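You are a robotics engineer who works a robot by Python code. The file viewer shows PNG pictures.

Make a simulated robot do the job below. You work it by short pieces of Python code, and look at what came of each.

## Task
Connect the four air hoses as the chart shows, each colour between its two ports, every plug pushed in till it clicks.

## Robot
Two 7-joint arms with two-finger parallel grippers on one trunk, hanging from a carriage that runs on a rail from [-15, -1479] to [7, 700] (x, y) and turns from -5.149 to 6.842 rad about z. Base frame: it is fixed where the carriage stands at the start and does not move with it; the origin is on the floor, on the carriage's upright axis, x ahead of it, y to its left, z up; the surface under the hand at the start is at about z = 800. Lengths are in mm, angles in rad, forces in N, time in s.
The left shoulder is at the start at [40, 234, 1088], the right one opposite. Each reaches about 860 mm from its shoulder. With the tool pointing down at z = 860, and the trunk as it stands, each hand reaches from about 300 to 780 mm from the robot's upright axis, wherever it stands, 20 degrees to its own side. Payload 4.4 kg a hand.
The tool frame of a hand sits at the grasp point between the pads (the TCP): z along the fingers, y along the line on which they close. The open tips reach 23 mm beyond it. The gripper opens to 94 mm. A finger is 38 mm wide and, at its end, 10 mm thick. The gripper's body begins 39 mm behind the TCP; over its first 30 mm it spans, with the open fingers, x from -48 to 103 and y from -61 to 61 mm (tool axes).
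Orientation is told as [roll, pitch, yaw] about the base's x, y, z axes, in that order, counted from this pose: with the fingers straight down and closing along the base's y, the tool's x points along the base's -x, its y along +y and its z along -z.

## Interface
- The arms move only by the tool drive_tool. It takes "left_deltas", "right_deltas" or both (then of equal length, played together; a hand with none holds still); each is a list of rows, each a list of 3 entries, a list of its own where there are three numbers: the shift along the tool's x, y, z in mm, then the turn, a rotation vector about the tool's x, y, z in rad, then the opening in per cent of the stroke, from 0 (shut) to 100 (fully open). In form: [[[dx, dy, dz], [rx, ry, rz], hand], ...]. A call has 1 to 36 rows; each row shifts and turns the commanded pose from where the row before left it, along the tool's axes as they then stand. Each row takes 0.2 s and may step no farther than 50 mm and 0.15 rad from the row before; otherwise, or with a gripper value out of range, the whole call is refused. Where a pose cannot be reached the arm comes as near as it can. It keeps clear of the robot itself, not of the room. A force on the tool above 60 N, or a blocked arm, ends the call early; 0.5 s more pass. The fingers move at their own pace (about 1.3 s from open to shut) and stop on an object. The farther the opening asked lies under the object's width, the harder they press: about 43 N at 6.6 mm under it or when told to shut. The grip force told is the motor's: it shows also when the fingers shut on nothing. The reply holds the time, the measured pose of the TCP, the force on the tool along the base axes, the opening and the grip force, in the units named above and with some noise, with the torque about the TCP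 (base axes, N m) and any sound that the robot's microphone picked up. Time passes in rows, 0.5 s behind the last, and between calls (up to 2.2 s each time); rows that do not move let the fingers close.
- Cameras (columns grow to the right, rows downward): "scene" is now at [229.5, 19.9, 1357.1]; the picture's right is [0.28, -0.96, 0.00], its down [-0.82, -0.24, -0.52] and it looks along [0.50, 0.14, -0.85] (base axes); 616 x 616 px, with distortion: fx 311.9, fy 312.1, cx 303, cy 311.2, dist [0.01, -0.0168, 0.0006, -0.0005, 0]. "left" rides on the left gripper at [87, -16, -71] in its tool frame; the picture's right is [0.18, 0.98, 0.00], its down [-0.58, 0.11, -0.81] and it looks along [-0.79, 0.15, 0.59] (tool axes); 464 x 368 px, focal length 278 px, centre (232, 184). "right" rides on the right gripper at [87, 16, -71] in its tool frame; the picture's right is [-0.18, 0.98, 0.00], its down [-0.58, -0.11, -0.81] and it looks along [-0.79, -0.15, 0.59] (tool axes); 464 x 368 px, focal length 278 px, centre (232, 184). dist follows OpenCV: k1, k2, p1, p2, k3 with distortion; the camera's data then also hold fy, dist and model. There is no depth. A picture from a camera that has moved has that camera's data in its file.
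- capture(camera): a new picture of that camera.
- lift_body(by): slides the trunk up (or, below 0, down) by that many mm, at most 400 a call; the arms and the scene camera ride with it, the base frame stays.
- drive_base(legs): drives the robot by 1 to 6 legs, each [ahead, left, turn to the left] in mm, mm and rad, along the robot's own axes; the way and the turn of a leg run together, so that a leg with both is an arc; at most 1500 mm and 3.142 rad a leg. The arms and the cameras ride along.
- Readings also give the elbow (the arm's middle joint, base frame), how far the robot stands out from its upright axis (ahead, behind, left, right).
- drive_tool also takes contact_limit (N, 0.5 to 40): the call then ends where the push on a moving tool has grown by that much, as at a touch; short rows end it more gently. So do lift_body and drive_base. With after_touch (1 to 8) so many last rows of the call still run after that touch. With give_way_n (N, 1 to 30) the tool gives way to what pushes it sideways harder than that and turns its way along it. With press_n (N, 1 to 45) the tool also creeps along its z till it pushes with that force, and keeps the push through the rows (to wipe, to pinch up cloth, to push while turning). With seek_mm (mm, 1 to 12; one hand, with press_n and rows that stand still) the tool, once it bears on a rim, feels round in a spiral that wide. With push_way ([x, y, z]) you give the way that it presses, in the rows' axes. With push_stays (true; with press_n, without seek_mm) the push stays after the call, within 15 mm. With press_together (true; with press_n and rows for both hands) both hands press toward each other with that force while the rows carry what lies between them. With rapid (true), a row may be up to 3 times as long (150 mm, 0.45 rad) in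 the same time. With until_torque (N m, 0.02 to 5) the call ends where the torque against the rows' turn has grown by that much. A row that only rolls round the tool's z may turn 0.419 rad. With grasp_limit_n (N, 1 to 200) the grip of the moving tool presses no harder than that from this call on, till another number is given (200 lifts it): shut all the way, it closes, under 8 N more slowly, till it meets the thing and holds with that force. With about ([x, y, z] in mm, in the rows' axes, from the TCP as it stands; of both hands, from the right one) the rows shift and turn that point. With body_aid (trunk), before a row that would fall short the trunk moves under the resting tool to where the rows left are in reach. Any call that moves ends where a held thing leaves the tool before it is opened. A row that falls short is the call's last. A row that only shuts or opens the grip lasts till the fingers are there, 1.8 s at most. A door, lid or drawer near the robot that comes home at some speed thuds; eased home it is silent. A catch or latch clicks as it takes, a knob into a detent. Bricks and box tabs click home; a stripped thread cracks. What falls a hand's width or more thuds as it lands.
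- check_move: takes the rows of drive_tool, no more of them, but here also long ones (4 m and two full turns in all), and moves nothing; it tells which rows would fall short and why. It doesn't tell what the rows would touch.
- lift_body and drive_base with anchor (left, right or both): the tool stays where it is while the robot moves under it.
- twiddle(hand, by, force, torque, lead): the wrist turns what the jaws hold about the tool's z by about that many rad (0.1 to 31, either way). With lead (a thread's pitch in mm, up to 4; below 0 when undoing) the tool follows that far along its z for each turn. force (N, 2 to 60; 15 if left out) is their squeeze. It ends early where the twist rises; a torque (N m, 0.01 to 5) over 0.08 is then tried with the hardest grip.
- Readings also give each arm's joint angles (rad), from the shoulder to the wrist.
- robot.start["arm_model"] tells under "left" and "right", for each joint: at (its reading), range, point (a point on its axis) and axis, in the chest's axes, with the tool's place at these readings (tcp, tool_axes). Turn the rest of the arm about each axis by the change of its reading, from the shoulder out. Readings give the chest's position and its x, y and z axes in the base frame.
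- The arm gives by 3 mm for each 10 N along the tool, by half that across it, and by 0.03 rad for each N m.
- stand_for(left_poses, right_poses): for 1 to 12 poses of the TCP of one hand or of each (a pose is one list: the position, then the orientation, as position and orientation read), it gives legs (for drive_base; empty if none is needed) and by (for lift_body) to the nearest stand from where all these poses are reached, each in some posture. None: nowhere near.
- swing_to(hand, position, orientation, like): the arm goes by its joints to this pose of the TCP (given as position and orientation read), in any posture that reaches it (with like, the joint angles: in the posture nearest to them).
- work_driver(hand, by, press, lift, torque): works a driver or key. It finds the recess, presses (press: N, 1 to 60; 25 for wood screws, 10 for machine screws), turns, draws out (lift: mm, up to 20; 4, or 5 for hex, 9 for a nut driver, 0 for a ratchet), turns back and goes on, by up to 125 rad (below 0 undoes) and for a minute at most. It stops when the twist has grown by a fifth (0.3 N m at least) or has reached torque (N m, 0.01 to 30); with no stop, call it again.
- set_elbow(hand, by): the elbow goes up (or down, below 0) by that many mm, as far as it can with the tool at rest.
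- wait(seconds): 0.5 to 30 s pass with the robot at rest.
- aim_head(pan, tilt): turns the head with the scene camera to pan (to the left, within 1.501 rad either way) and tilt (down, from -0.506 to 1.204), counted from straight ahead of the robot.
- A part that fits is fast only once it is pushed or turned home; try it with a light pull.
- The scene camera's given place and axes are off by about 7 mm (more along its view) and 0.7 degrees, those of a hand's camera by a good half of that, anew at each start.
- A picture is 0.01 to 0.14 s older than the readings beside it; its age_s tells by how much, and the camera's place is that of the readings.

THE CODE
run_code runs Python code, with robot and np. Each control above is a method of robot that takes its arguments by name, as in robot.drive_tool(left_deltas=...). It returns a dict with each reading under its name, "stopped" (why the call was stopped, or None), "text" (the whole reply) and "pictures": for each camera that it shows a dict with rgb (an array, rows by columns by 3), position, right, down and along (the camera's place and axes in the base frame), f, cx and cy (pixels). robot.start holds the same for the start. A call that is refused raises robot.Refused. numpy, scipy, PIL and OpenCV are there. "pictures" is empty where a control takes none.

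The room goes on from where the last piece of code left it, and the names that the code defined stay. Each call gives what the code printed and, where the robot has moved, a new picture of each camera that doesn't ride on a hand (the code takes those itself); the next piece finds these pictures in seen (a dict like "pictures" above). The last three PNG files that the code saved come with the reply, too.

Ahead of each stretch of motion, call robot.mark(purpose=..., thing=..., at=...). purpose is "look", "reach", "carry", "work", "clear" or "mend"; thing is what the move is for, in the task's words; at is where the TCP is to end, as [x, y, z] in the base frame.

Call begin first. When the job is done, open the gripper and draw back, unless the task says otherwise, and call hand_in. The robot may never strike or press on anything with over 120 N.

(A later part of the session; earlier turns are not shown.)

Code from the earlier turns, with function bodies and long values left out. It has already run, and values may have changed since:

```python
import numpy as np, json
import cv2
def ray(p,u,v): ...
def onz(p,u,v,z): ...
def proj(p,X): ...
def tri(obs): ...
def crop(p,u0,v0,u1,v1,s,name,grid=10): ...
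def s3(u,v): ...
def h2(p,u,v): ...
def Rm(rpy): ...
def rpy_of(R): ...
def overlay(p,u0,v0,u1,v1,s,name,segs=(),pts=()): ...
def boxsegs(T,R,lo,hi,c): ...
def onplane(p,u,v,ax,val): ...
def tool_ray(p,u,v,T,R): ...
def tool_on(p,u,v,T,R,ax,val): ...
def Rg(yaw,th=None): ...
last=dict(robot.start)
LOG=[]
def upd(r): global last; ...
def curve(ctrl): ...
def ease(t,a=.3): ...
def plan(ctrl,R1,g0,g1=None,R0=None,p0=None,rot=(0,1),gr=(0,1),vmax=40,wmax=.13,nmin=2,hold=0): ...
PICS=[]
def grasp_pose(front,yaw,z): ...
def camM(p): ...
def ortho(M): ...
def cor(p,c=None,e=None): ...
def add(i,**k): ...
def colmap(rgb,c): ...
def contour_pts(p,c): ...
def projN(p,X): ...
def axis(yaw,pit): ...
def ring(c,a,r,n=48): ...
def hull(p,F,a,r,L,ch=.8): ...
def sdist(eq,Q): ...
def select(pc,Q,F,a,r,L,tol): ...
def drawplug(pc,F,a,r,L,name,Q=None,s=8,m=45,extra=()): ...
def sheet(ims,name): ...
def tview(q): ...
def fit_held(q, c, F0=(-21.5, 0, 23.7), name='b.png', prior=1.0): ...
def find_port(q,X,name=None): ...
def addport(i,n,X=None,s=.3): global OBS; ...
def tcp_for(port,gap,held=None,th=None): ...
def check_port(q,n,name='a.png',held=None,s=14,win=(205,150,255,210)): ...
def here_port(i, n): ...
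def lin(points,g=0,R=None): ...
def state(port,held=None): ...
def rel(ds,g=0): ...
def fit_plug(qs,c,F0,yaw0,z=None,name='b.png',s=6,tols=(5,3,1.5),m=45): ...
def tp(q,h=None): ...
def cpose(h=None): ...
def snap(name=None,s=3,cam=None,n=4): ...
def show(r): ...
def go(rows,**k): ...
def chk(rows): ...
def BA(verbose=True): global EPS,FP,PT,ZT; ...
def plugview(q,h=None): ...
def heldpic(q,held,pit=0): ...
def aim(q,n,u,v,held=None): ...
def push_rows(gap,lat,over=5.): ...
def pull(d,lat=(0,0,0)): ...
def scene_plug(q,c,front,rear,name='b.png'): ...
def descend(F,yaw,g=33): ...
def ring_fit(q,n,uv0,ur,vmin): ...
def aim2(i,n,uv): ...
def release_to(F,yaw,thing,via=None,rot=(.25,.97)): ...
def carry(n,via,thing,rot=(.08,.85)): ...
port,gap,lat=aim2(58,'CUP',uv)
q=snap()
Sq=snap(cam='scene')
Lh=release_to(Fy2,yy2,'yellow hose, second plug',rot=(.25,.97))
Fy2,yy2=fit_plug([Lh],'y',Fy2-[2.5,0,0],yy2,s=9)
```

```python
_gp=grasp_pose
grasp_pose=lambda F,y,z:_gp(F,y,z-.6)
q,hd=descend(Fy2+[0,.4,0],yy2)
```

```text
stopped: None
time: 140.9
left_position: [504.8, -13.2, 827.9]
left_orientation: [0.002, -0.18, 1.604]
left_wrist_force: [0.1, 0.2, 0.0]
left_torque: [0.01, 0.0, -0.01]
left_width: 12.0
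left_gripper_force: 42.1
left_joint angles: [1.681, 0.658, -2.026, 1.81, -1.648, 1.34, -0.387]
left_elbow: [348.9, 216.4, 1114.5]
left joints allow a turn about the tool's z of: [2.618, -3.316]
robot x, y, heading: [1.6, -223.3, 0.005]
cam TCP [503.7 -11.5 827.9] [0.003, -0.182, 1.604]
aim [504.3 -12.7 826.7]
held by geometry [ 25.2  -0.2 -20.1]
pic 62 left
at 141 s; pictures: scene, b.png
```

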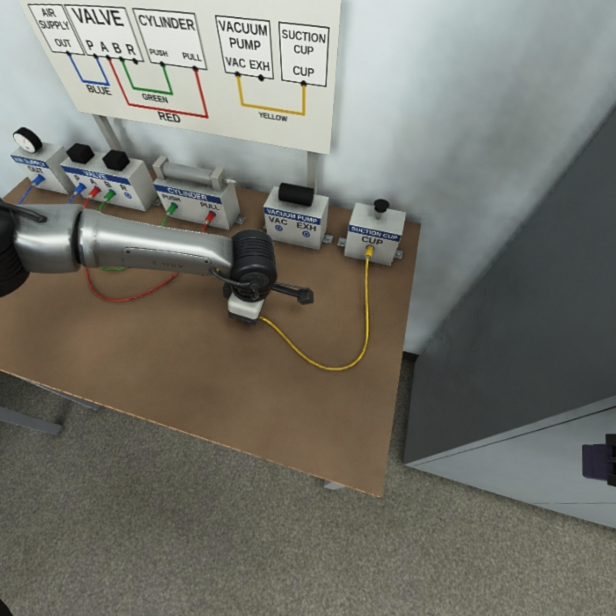

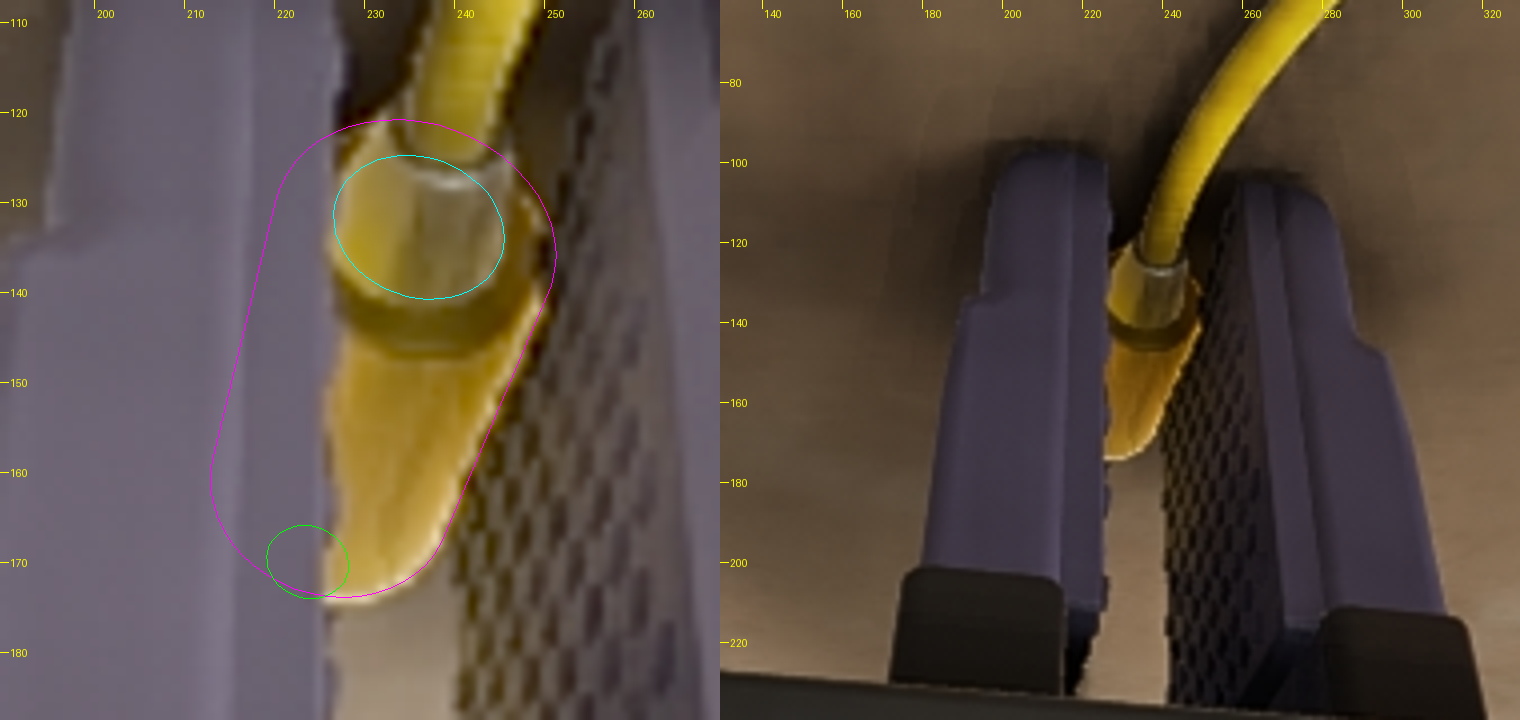

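```python
HELD=np.array([25.9,0,-20.1])
Lp=carry('VAC',[[565,5,890]],'yellow hose, second plug, to VACUUM PUMP VAC',rot=(.08,.82))
```

```text
21 every row is in reach
stopped: None
time: 145.5
left_position: [677.4, -3.3, 864.5]
left_orientation: [-0.002, -0.175, -0.002]
left_wrist_force: [0.9, 0.1, -0.8]
left_torque: [-0.03, -0.02, 0.01]
left_width: 12.0
left_gripper_force: 42.7
left_joint angles: [1.627, 0.503, -1.892, 1.185, -1.522, 1.18, -2.461]
left_elbow: [376.3, 164.9, 1101.1]
left joints allow a turn about the tool's z of: [0.524, -5.411]
robot x, y, heading: [1.6, -223.3, 0.005]
cam TCP [677.2  -2.2 865.9] [-0.002, -0.176, -0.001]
[676.1  -2.4 865.1]
pic 63 left
gap 16.9 port minus axis [-0.  -0.7 -0.9]
at 146 s; pictures: scene, b.png, a.png
```

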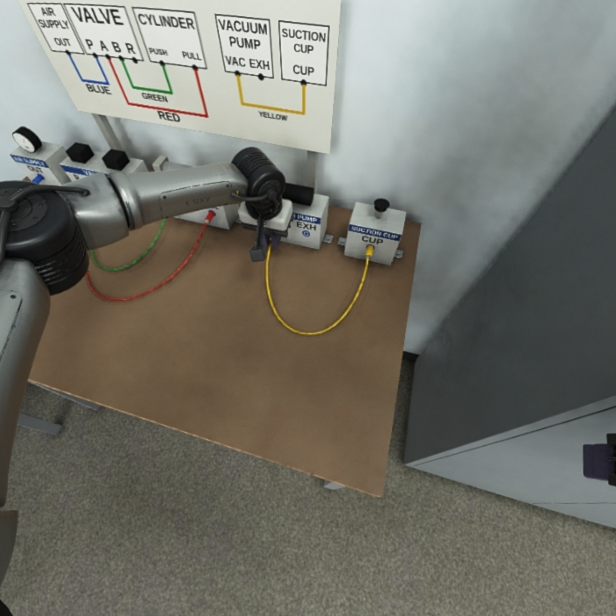

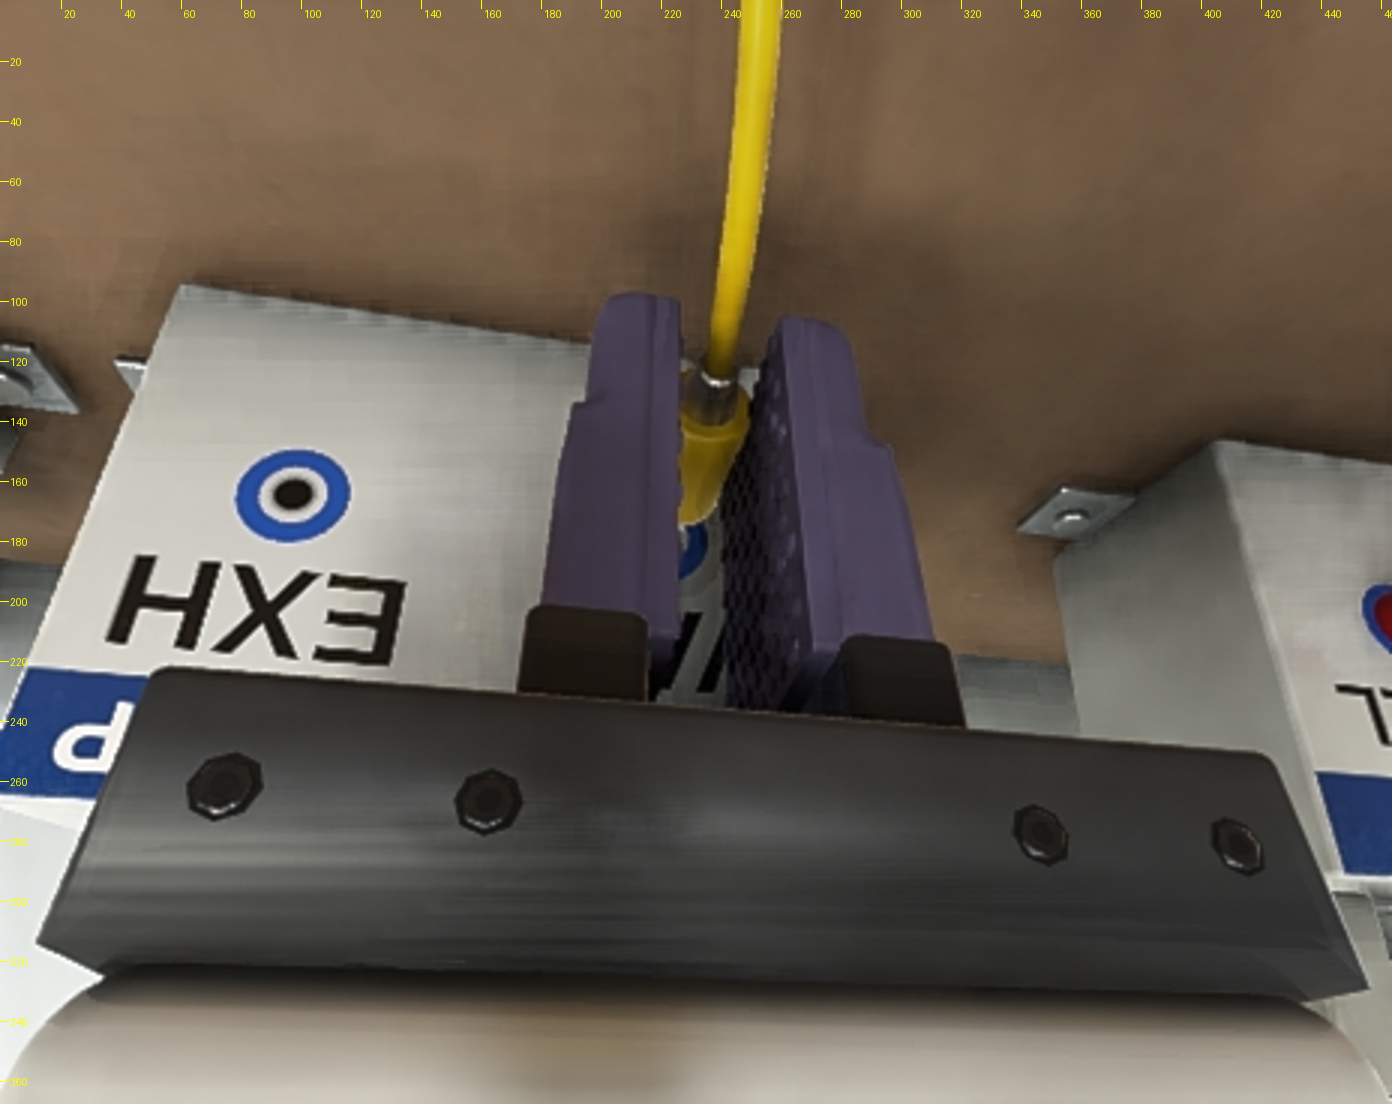

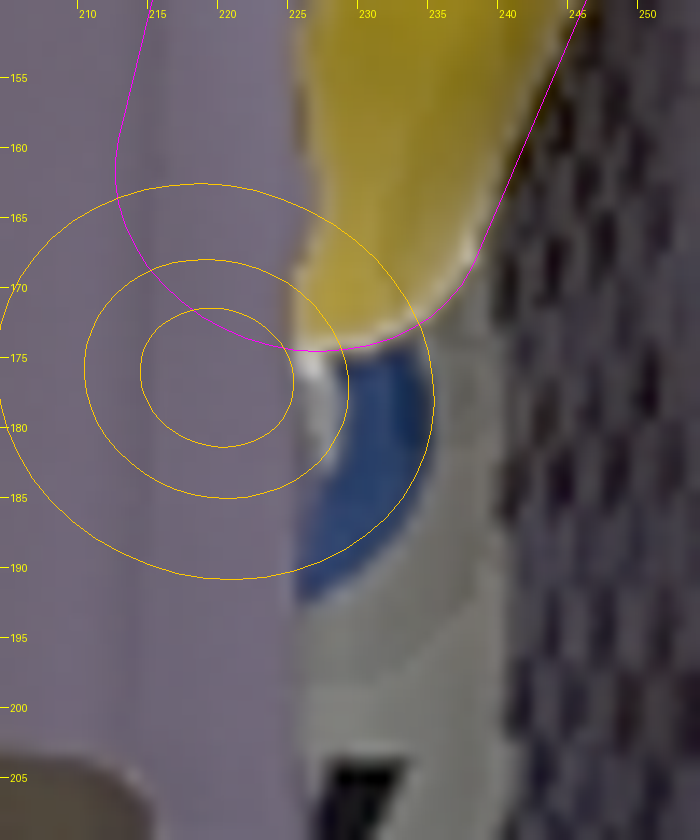

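```python
uv=ring_fit(Lp,'VAC',(219.8,178.7),(227,239.5),176.5)
port,gap,lat=aim(Lp,'VAC',*uv)
assert np.linalg.norm(lat)<2.5
robot.mark(purpose='work',thing='push yellow plug into VACUUM PUMP VAC',at=tcp_for(port,0).tolist())
r=go(push_rows(gap+.3,lat*.9),contact_limit=28);state(port)
q=snap();check_port(q,'VAC',win=(200,110,260,210),s=9)
```

```text
ring at [219.74, 179.02] 36 mad 0.05
port [720.   -3.  846.7] gap 16.9 lateral [-0.  -0.6  0.8]
stopped: None
time: 148.3
left_position: [694.3, -3.0, 865.3]
left_orientation: [-0.002, -0.168, -0.013]
left_wrist_force: [-13.9, -0.4, 5.4]
left_torque: [0.0, 0.13, -0.02]
left_width: 12.0
left_gripper_force: 42.9
left_joint angles: [1.609, 0.45, -1.873, 1.061, -1.494, 1.197, -2.545]
left_elbow: [384.5, 147.7, 1093.6]
left joints allow a turn about the tool's z of: [0.349, -5.585]
robot x, y, heading: [1.5, -223.3, 0.005]
heard: snap
cam TCP [693.2  -2.1 864.5] [-0.002, -0.17, -0.01]
TCP [693.2  -2.1 864.5] rpy [-0.002, -0.17, -0.01] gap 1.0 lateral [-0.  -0.6  2.4]
pic 64 left
gap 1.0 port minus axis [-0.  -0.5  0.7]
at 148 s; pictures: scene, a.png
```

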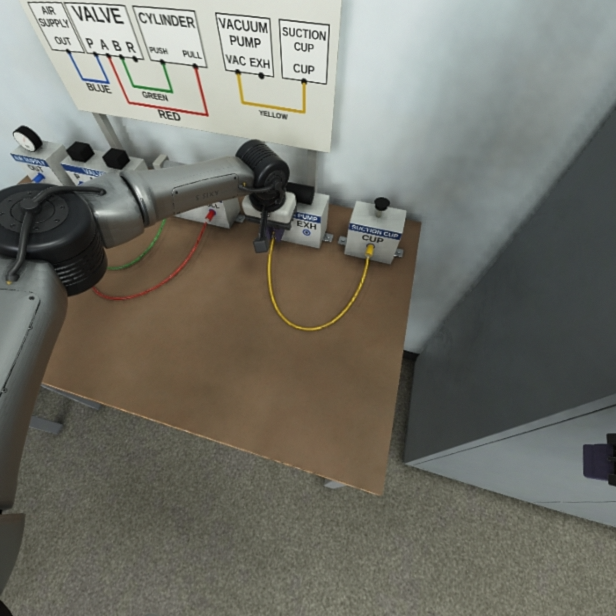

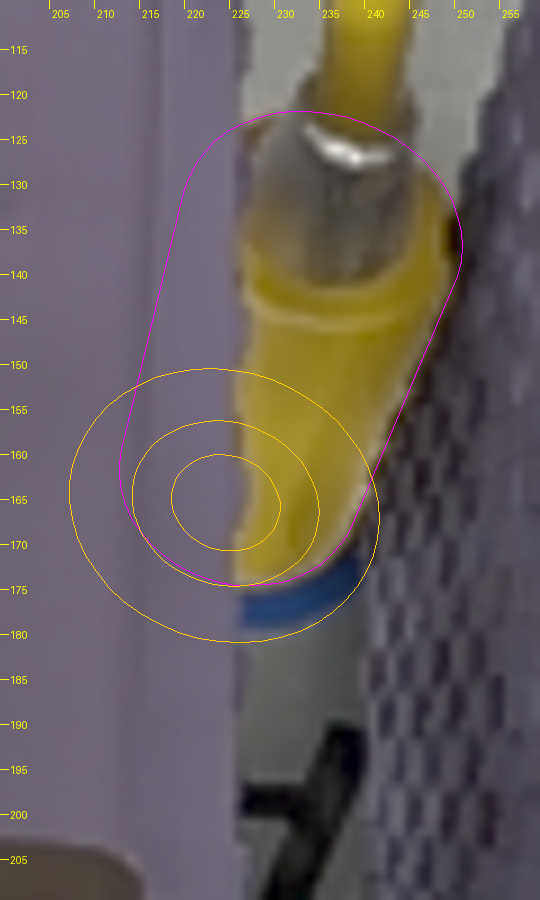

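```python
robot.mark(purpose='work',thing='light pull on yellow plug in VACUUM PUMP VAC',at=[692,-3,865])
x0=last['left_position'][0]
r=pull(8.4,(0,0,.1));state(port)
if r['left_mean force'][0]>2.5 and x0-r['left_position'][0]<1.5:
    T,R=cpose();park=np.array([410,10,950.])
    rows=plan([T+[-5,0,45],T+[-45,0,80],park],Rg(0),33,33,vmax=42)
    for x in rows[5:]: x[2]=100.
    c=robot.check_move(left_deltas=rows)['text'];print(c);assert c.startswith('every row')
    robot.mark(purpose='clear',thing='yellow plug in VACUUM PUMP VAC',at=park.tolist())
    r=go([[[0,0,0],[0,0,0],33]]+rows)
    Lf=snap('a.png');Sf=snap(cam='scene');crop(Sf,0,110,430,350,4,'b.png',0)
```

```text
stopped: None
time: 149.5
left_position: [692.8, -3.3, 865.3]
left_orientation: [-0.004, -0.182, -0.006]
left_wrist_force: [9.2, 0.2, -3.1]
left_mean force: [8.1, 1.41, -1.2]
left_torque: [-0.02, -0.08, 0.0]
left_width: 12.0
left_gripper_force: 43.1
left_joint angles: [1.627, 0.463, -1.908, 1.103, -1.489, 1.166, -2.515]
left_elbow: [383.5, 151.1, 1099.7]
left joints allow a turn about the tool's z of: [0.349, -5.585]
robot x, y, heading: [1.6, -223.3, 0.005]
cam TCP [693.6  -2.6 865.3] [-0.003, -0.183, -0.009]
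TCP [693.6  -2.6 865.3] rpy [-0.003, -0.183, -0.009] gap 0.3 lateral [-0.  -0.1  1.2]
at 150 s; pictures: scene
```

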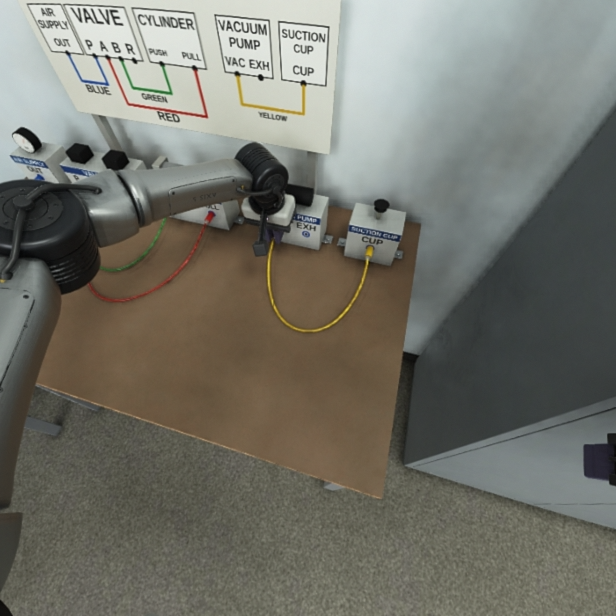

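```python
q2=snap()
sheet([check_port(PICS[64],'VAC',None,win=(200,110,260,210),s=9),check_port(q2,'VAC',None,win=(200,110,260,210),s=9)],'a.png')
a=PICS[64]['rgb'].mean(2).astype(np.float32)[130:220,20:170];b=q2['rgb'].mean(2).astype(np.float32)[130:220,20:170]
print('shift of the box face in px',cv2.phaseCorrelate(a,b))
```

```text
pic 65 left
gap 1.0 port minus axis [-0.  -0.5  0.7]
gap 0.3 port minus axis [ 0.   0.  -0.4]
shift of the box face in px ((0.21538929370392168, 0.4016117519267013), 0.9657001320167824)
at 150 s; pictures: a.png
```

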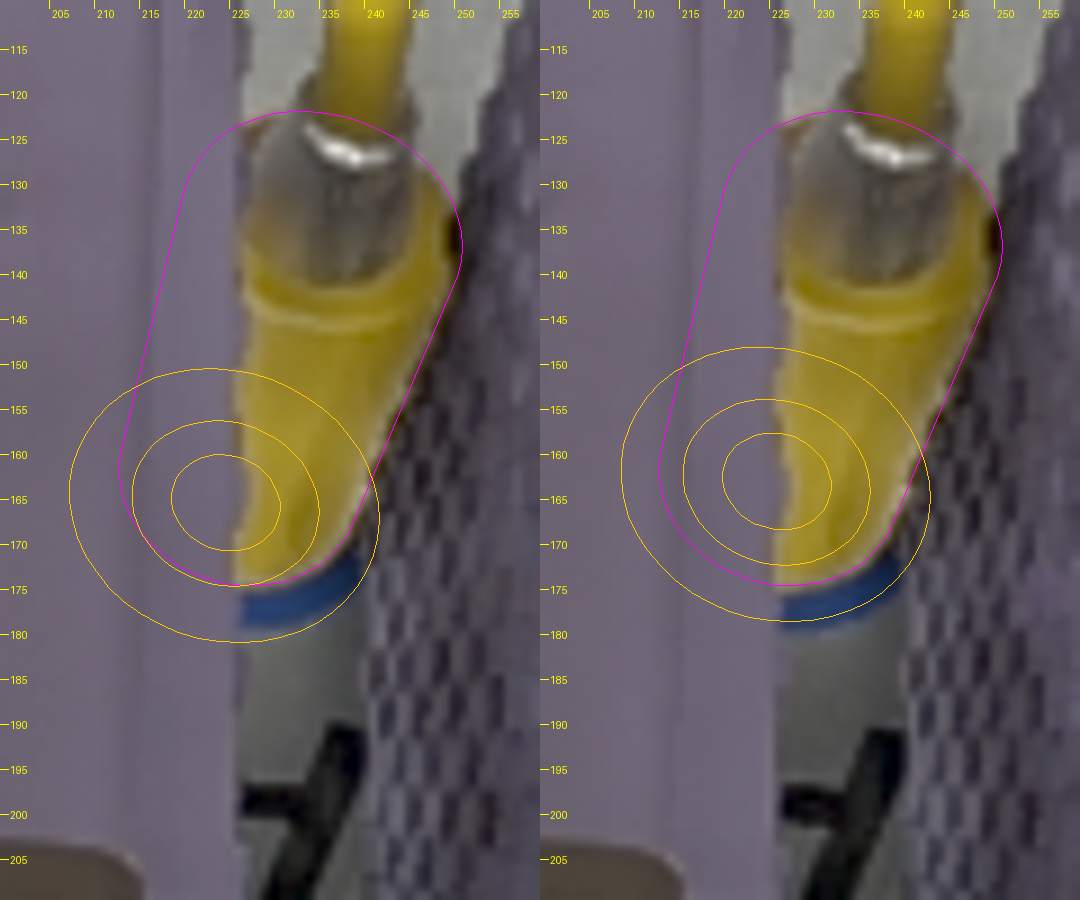

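```python
T,R=cpose();park=np.array([410,10,950.])
rows=plan([T+[-5,0,45],T+[-45,0,80],park],Rg(0),33,33,vmax=42)
for x in rows[5:]: x[2]=100.
c=robot.check_move(left_deltas=rows)['text'];print(c);assert c.startswith('every row')
robot.mark(purpose='clear',thing='yellow plug in VACUUM PUMP VAC',at=park.tolist())
r=go([[[0,0,0],[0,0,0],33]]+rows)
Lf=snap('a.png');Sf=snap(cam='scene');crop(Sf,0,0,430,350,4,'b.png',0)
print([(x['time'],[l for l in x['text'].split('\n') if l.startswith('heard')]) for x in LOG if 'heard' in x['text']])
print(last['right_position'],last['right_wrist_force'],last['right_width'])
```

```text
every row is in reach
stopped: None
time: 154.1
left_position: [409.4, 8.7, 953.1]
left_orientation: [-0.004, -0.168, 0.002]
left_wrist_force: [-0.1, 0.3, 0.0]
left_torque: [-0.01, -0.01, -0.03]
left_width: 93.5
left_gripper_force: 0.1
left_joint angles: [1.958, 0.991, -1.946, 2.3, -1.607, 1.344, -1.855]
left_elbow: [250.6, 306.7, 1166.7]
left joints allow a turn about the tool's z of: [1.047, -4.712]
robot x, y, heading: [1.5, -223.3, 0.005]
cam TCP [408.5   9.9 953.1] [-0.004, -0.169, 0.003]
pic 66 left
pic 67 scene
[(19.4, ['heard: snap']), (40.1, ['heard: snap']), (60.9, ['heard: snap']), (76.9, ['heard: snap']), (93.1, ['heard: snap']), (108.5, ['heard: snap']), (131.3, ['heard: snap']), (148.3, ['heard: snap'])]
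[350.3, -553.3, 964.1] [0.2, -0.6, -0.9] 33.3
at 154 s; pictures: scene, a.png, b.png
```

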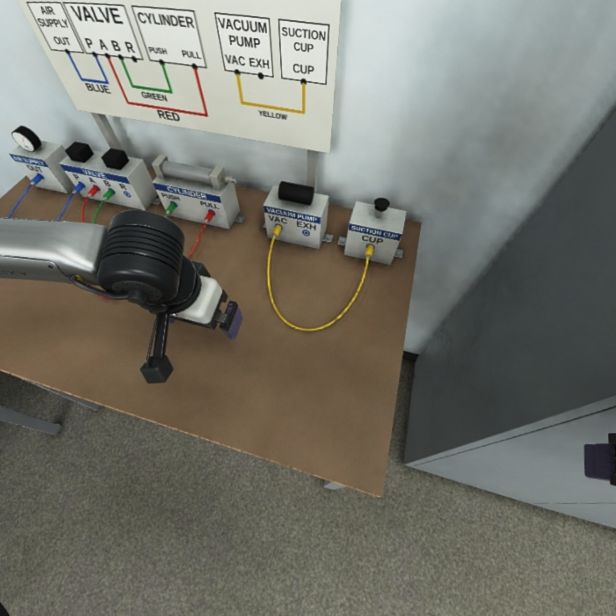

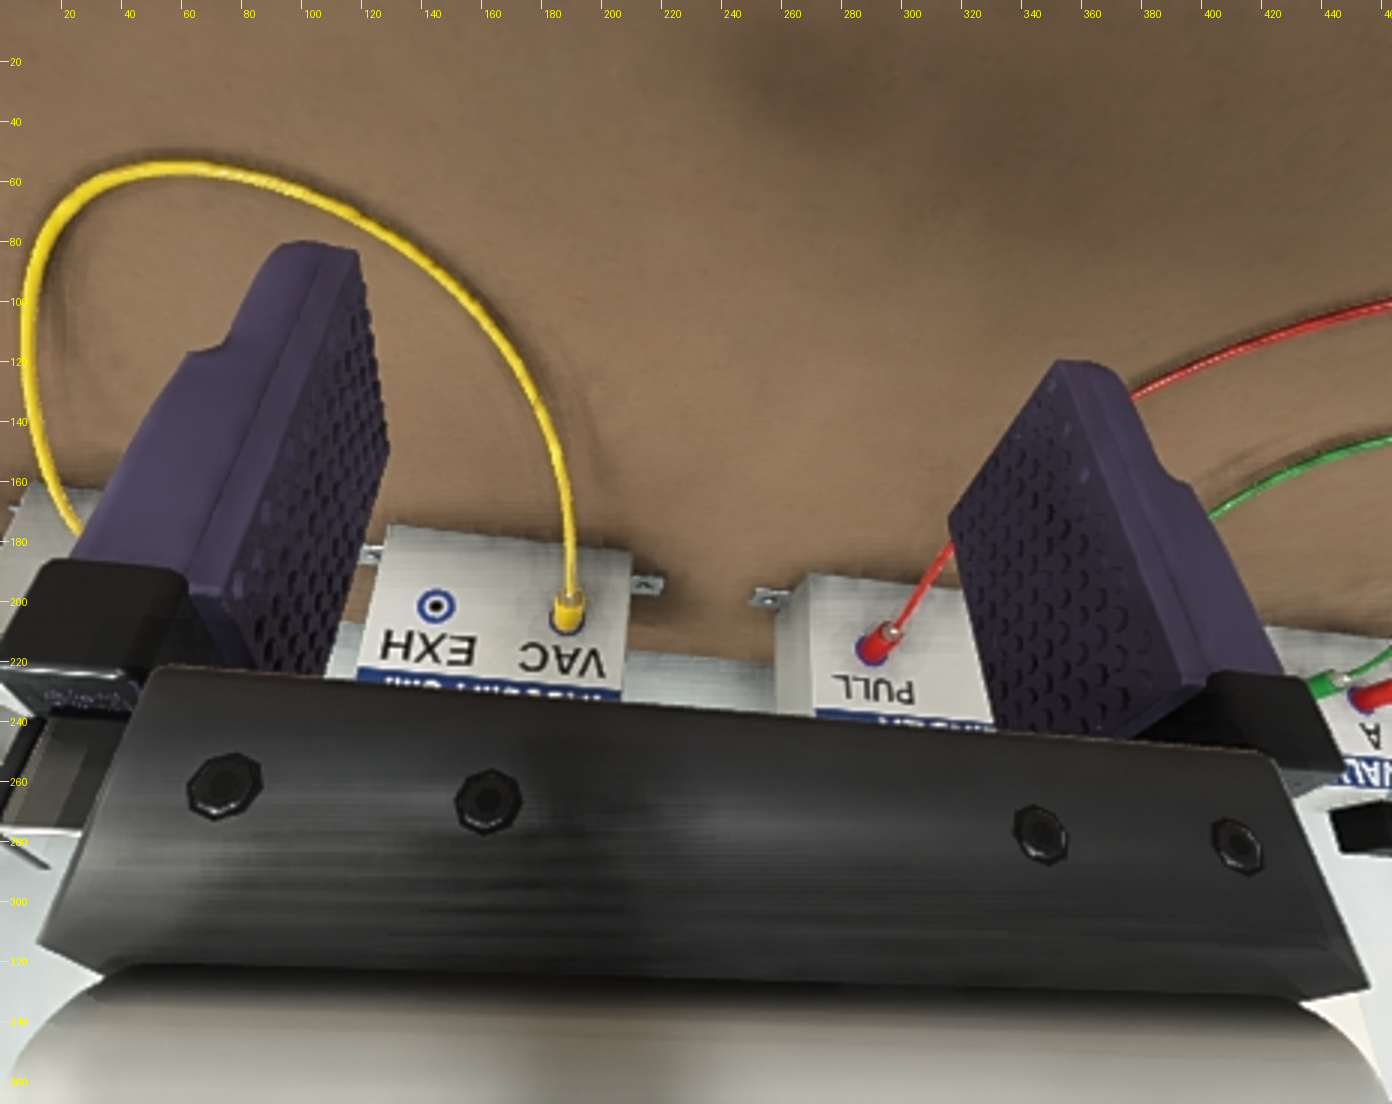

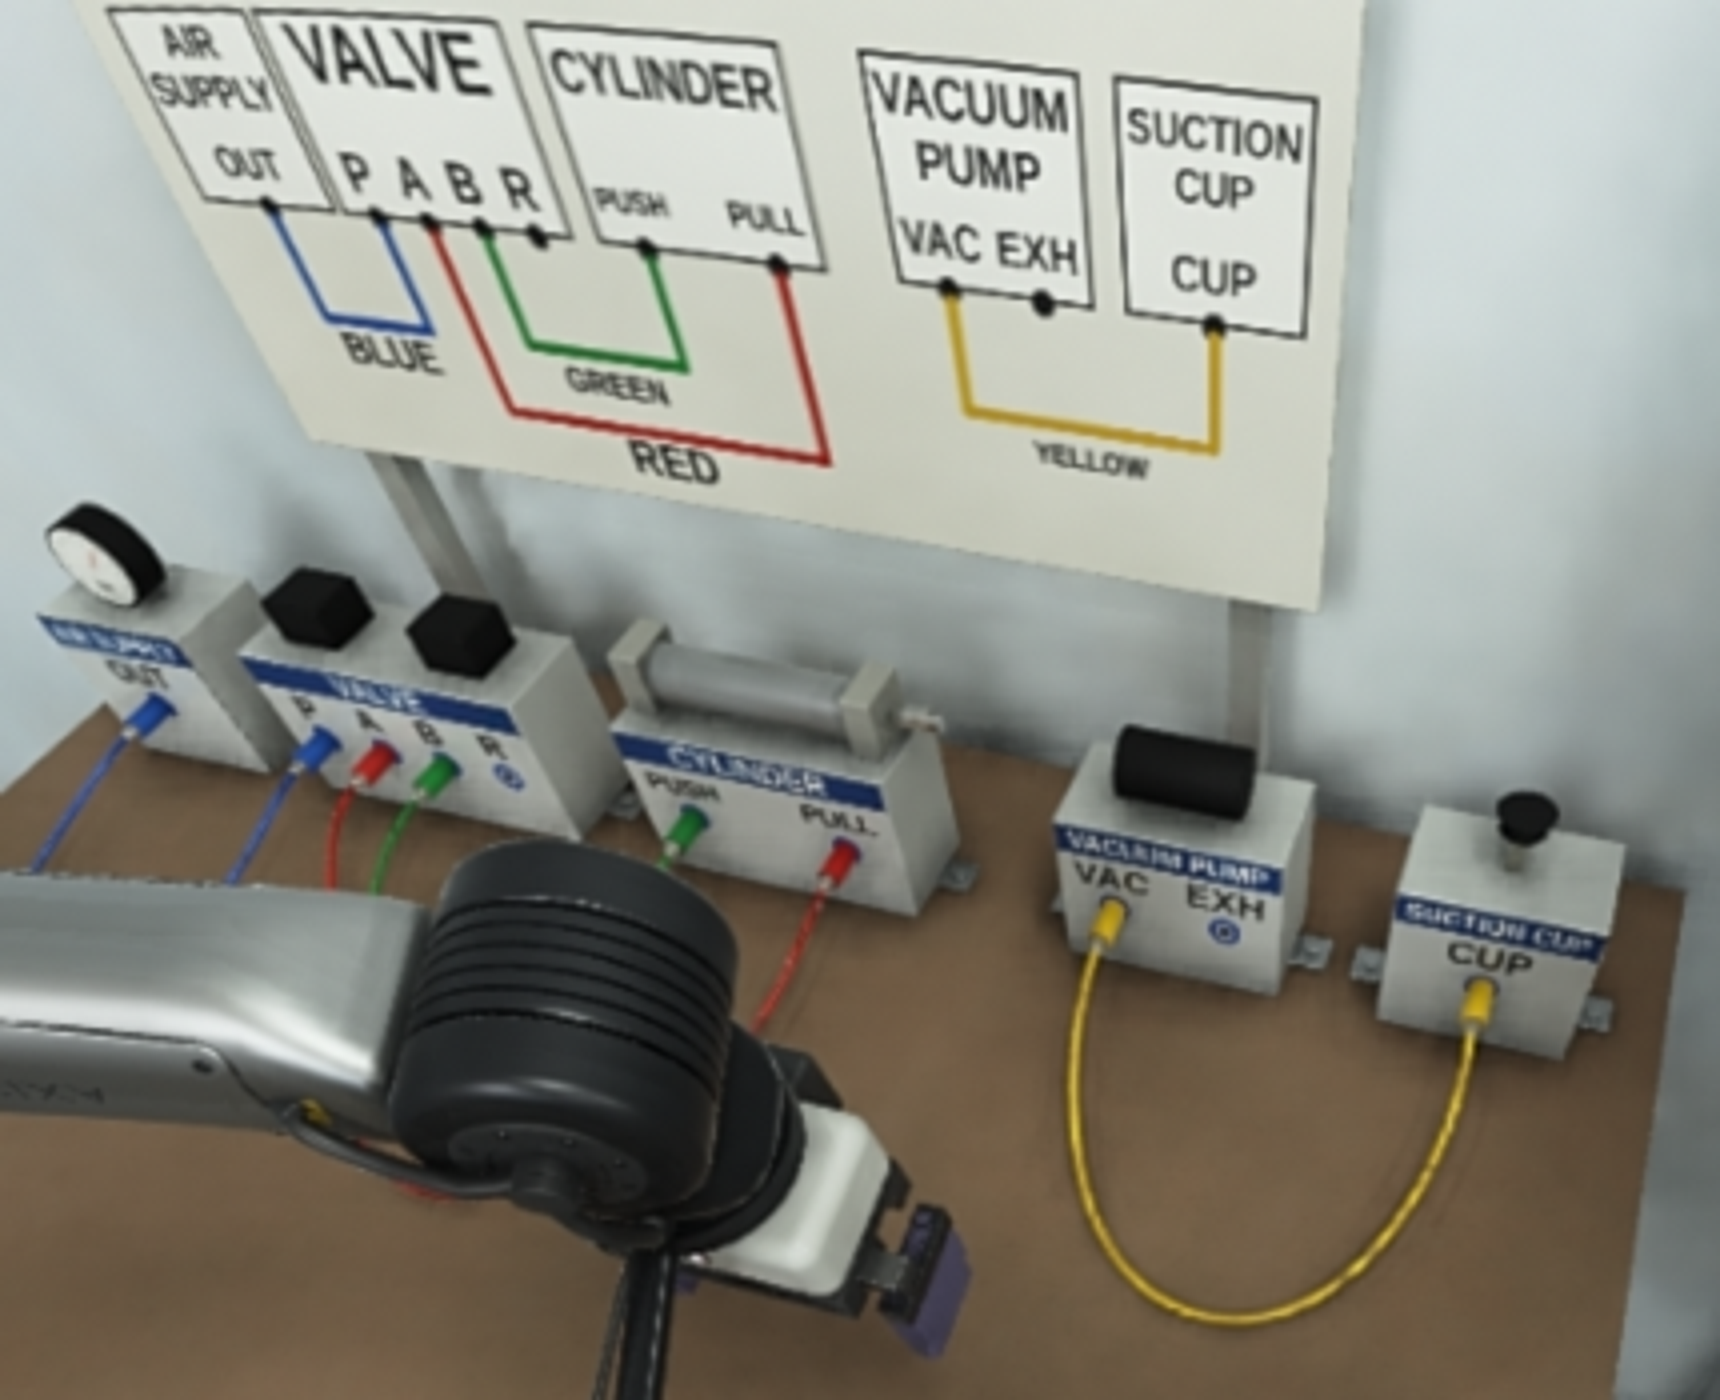

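Request:
hand_in()

```text
Handed in.
```

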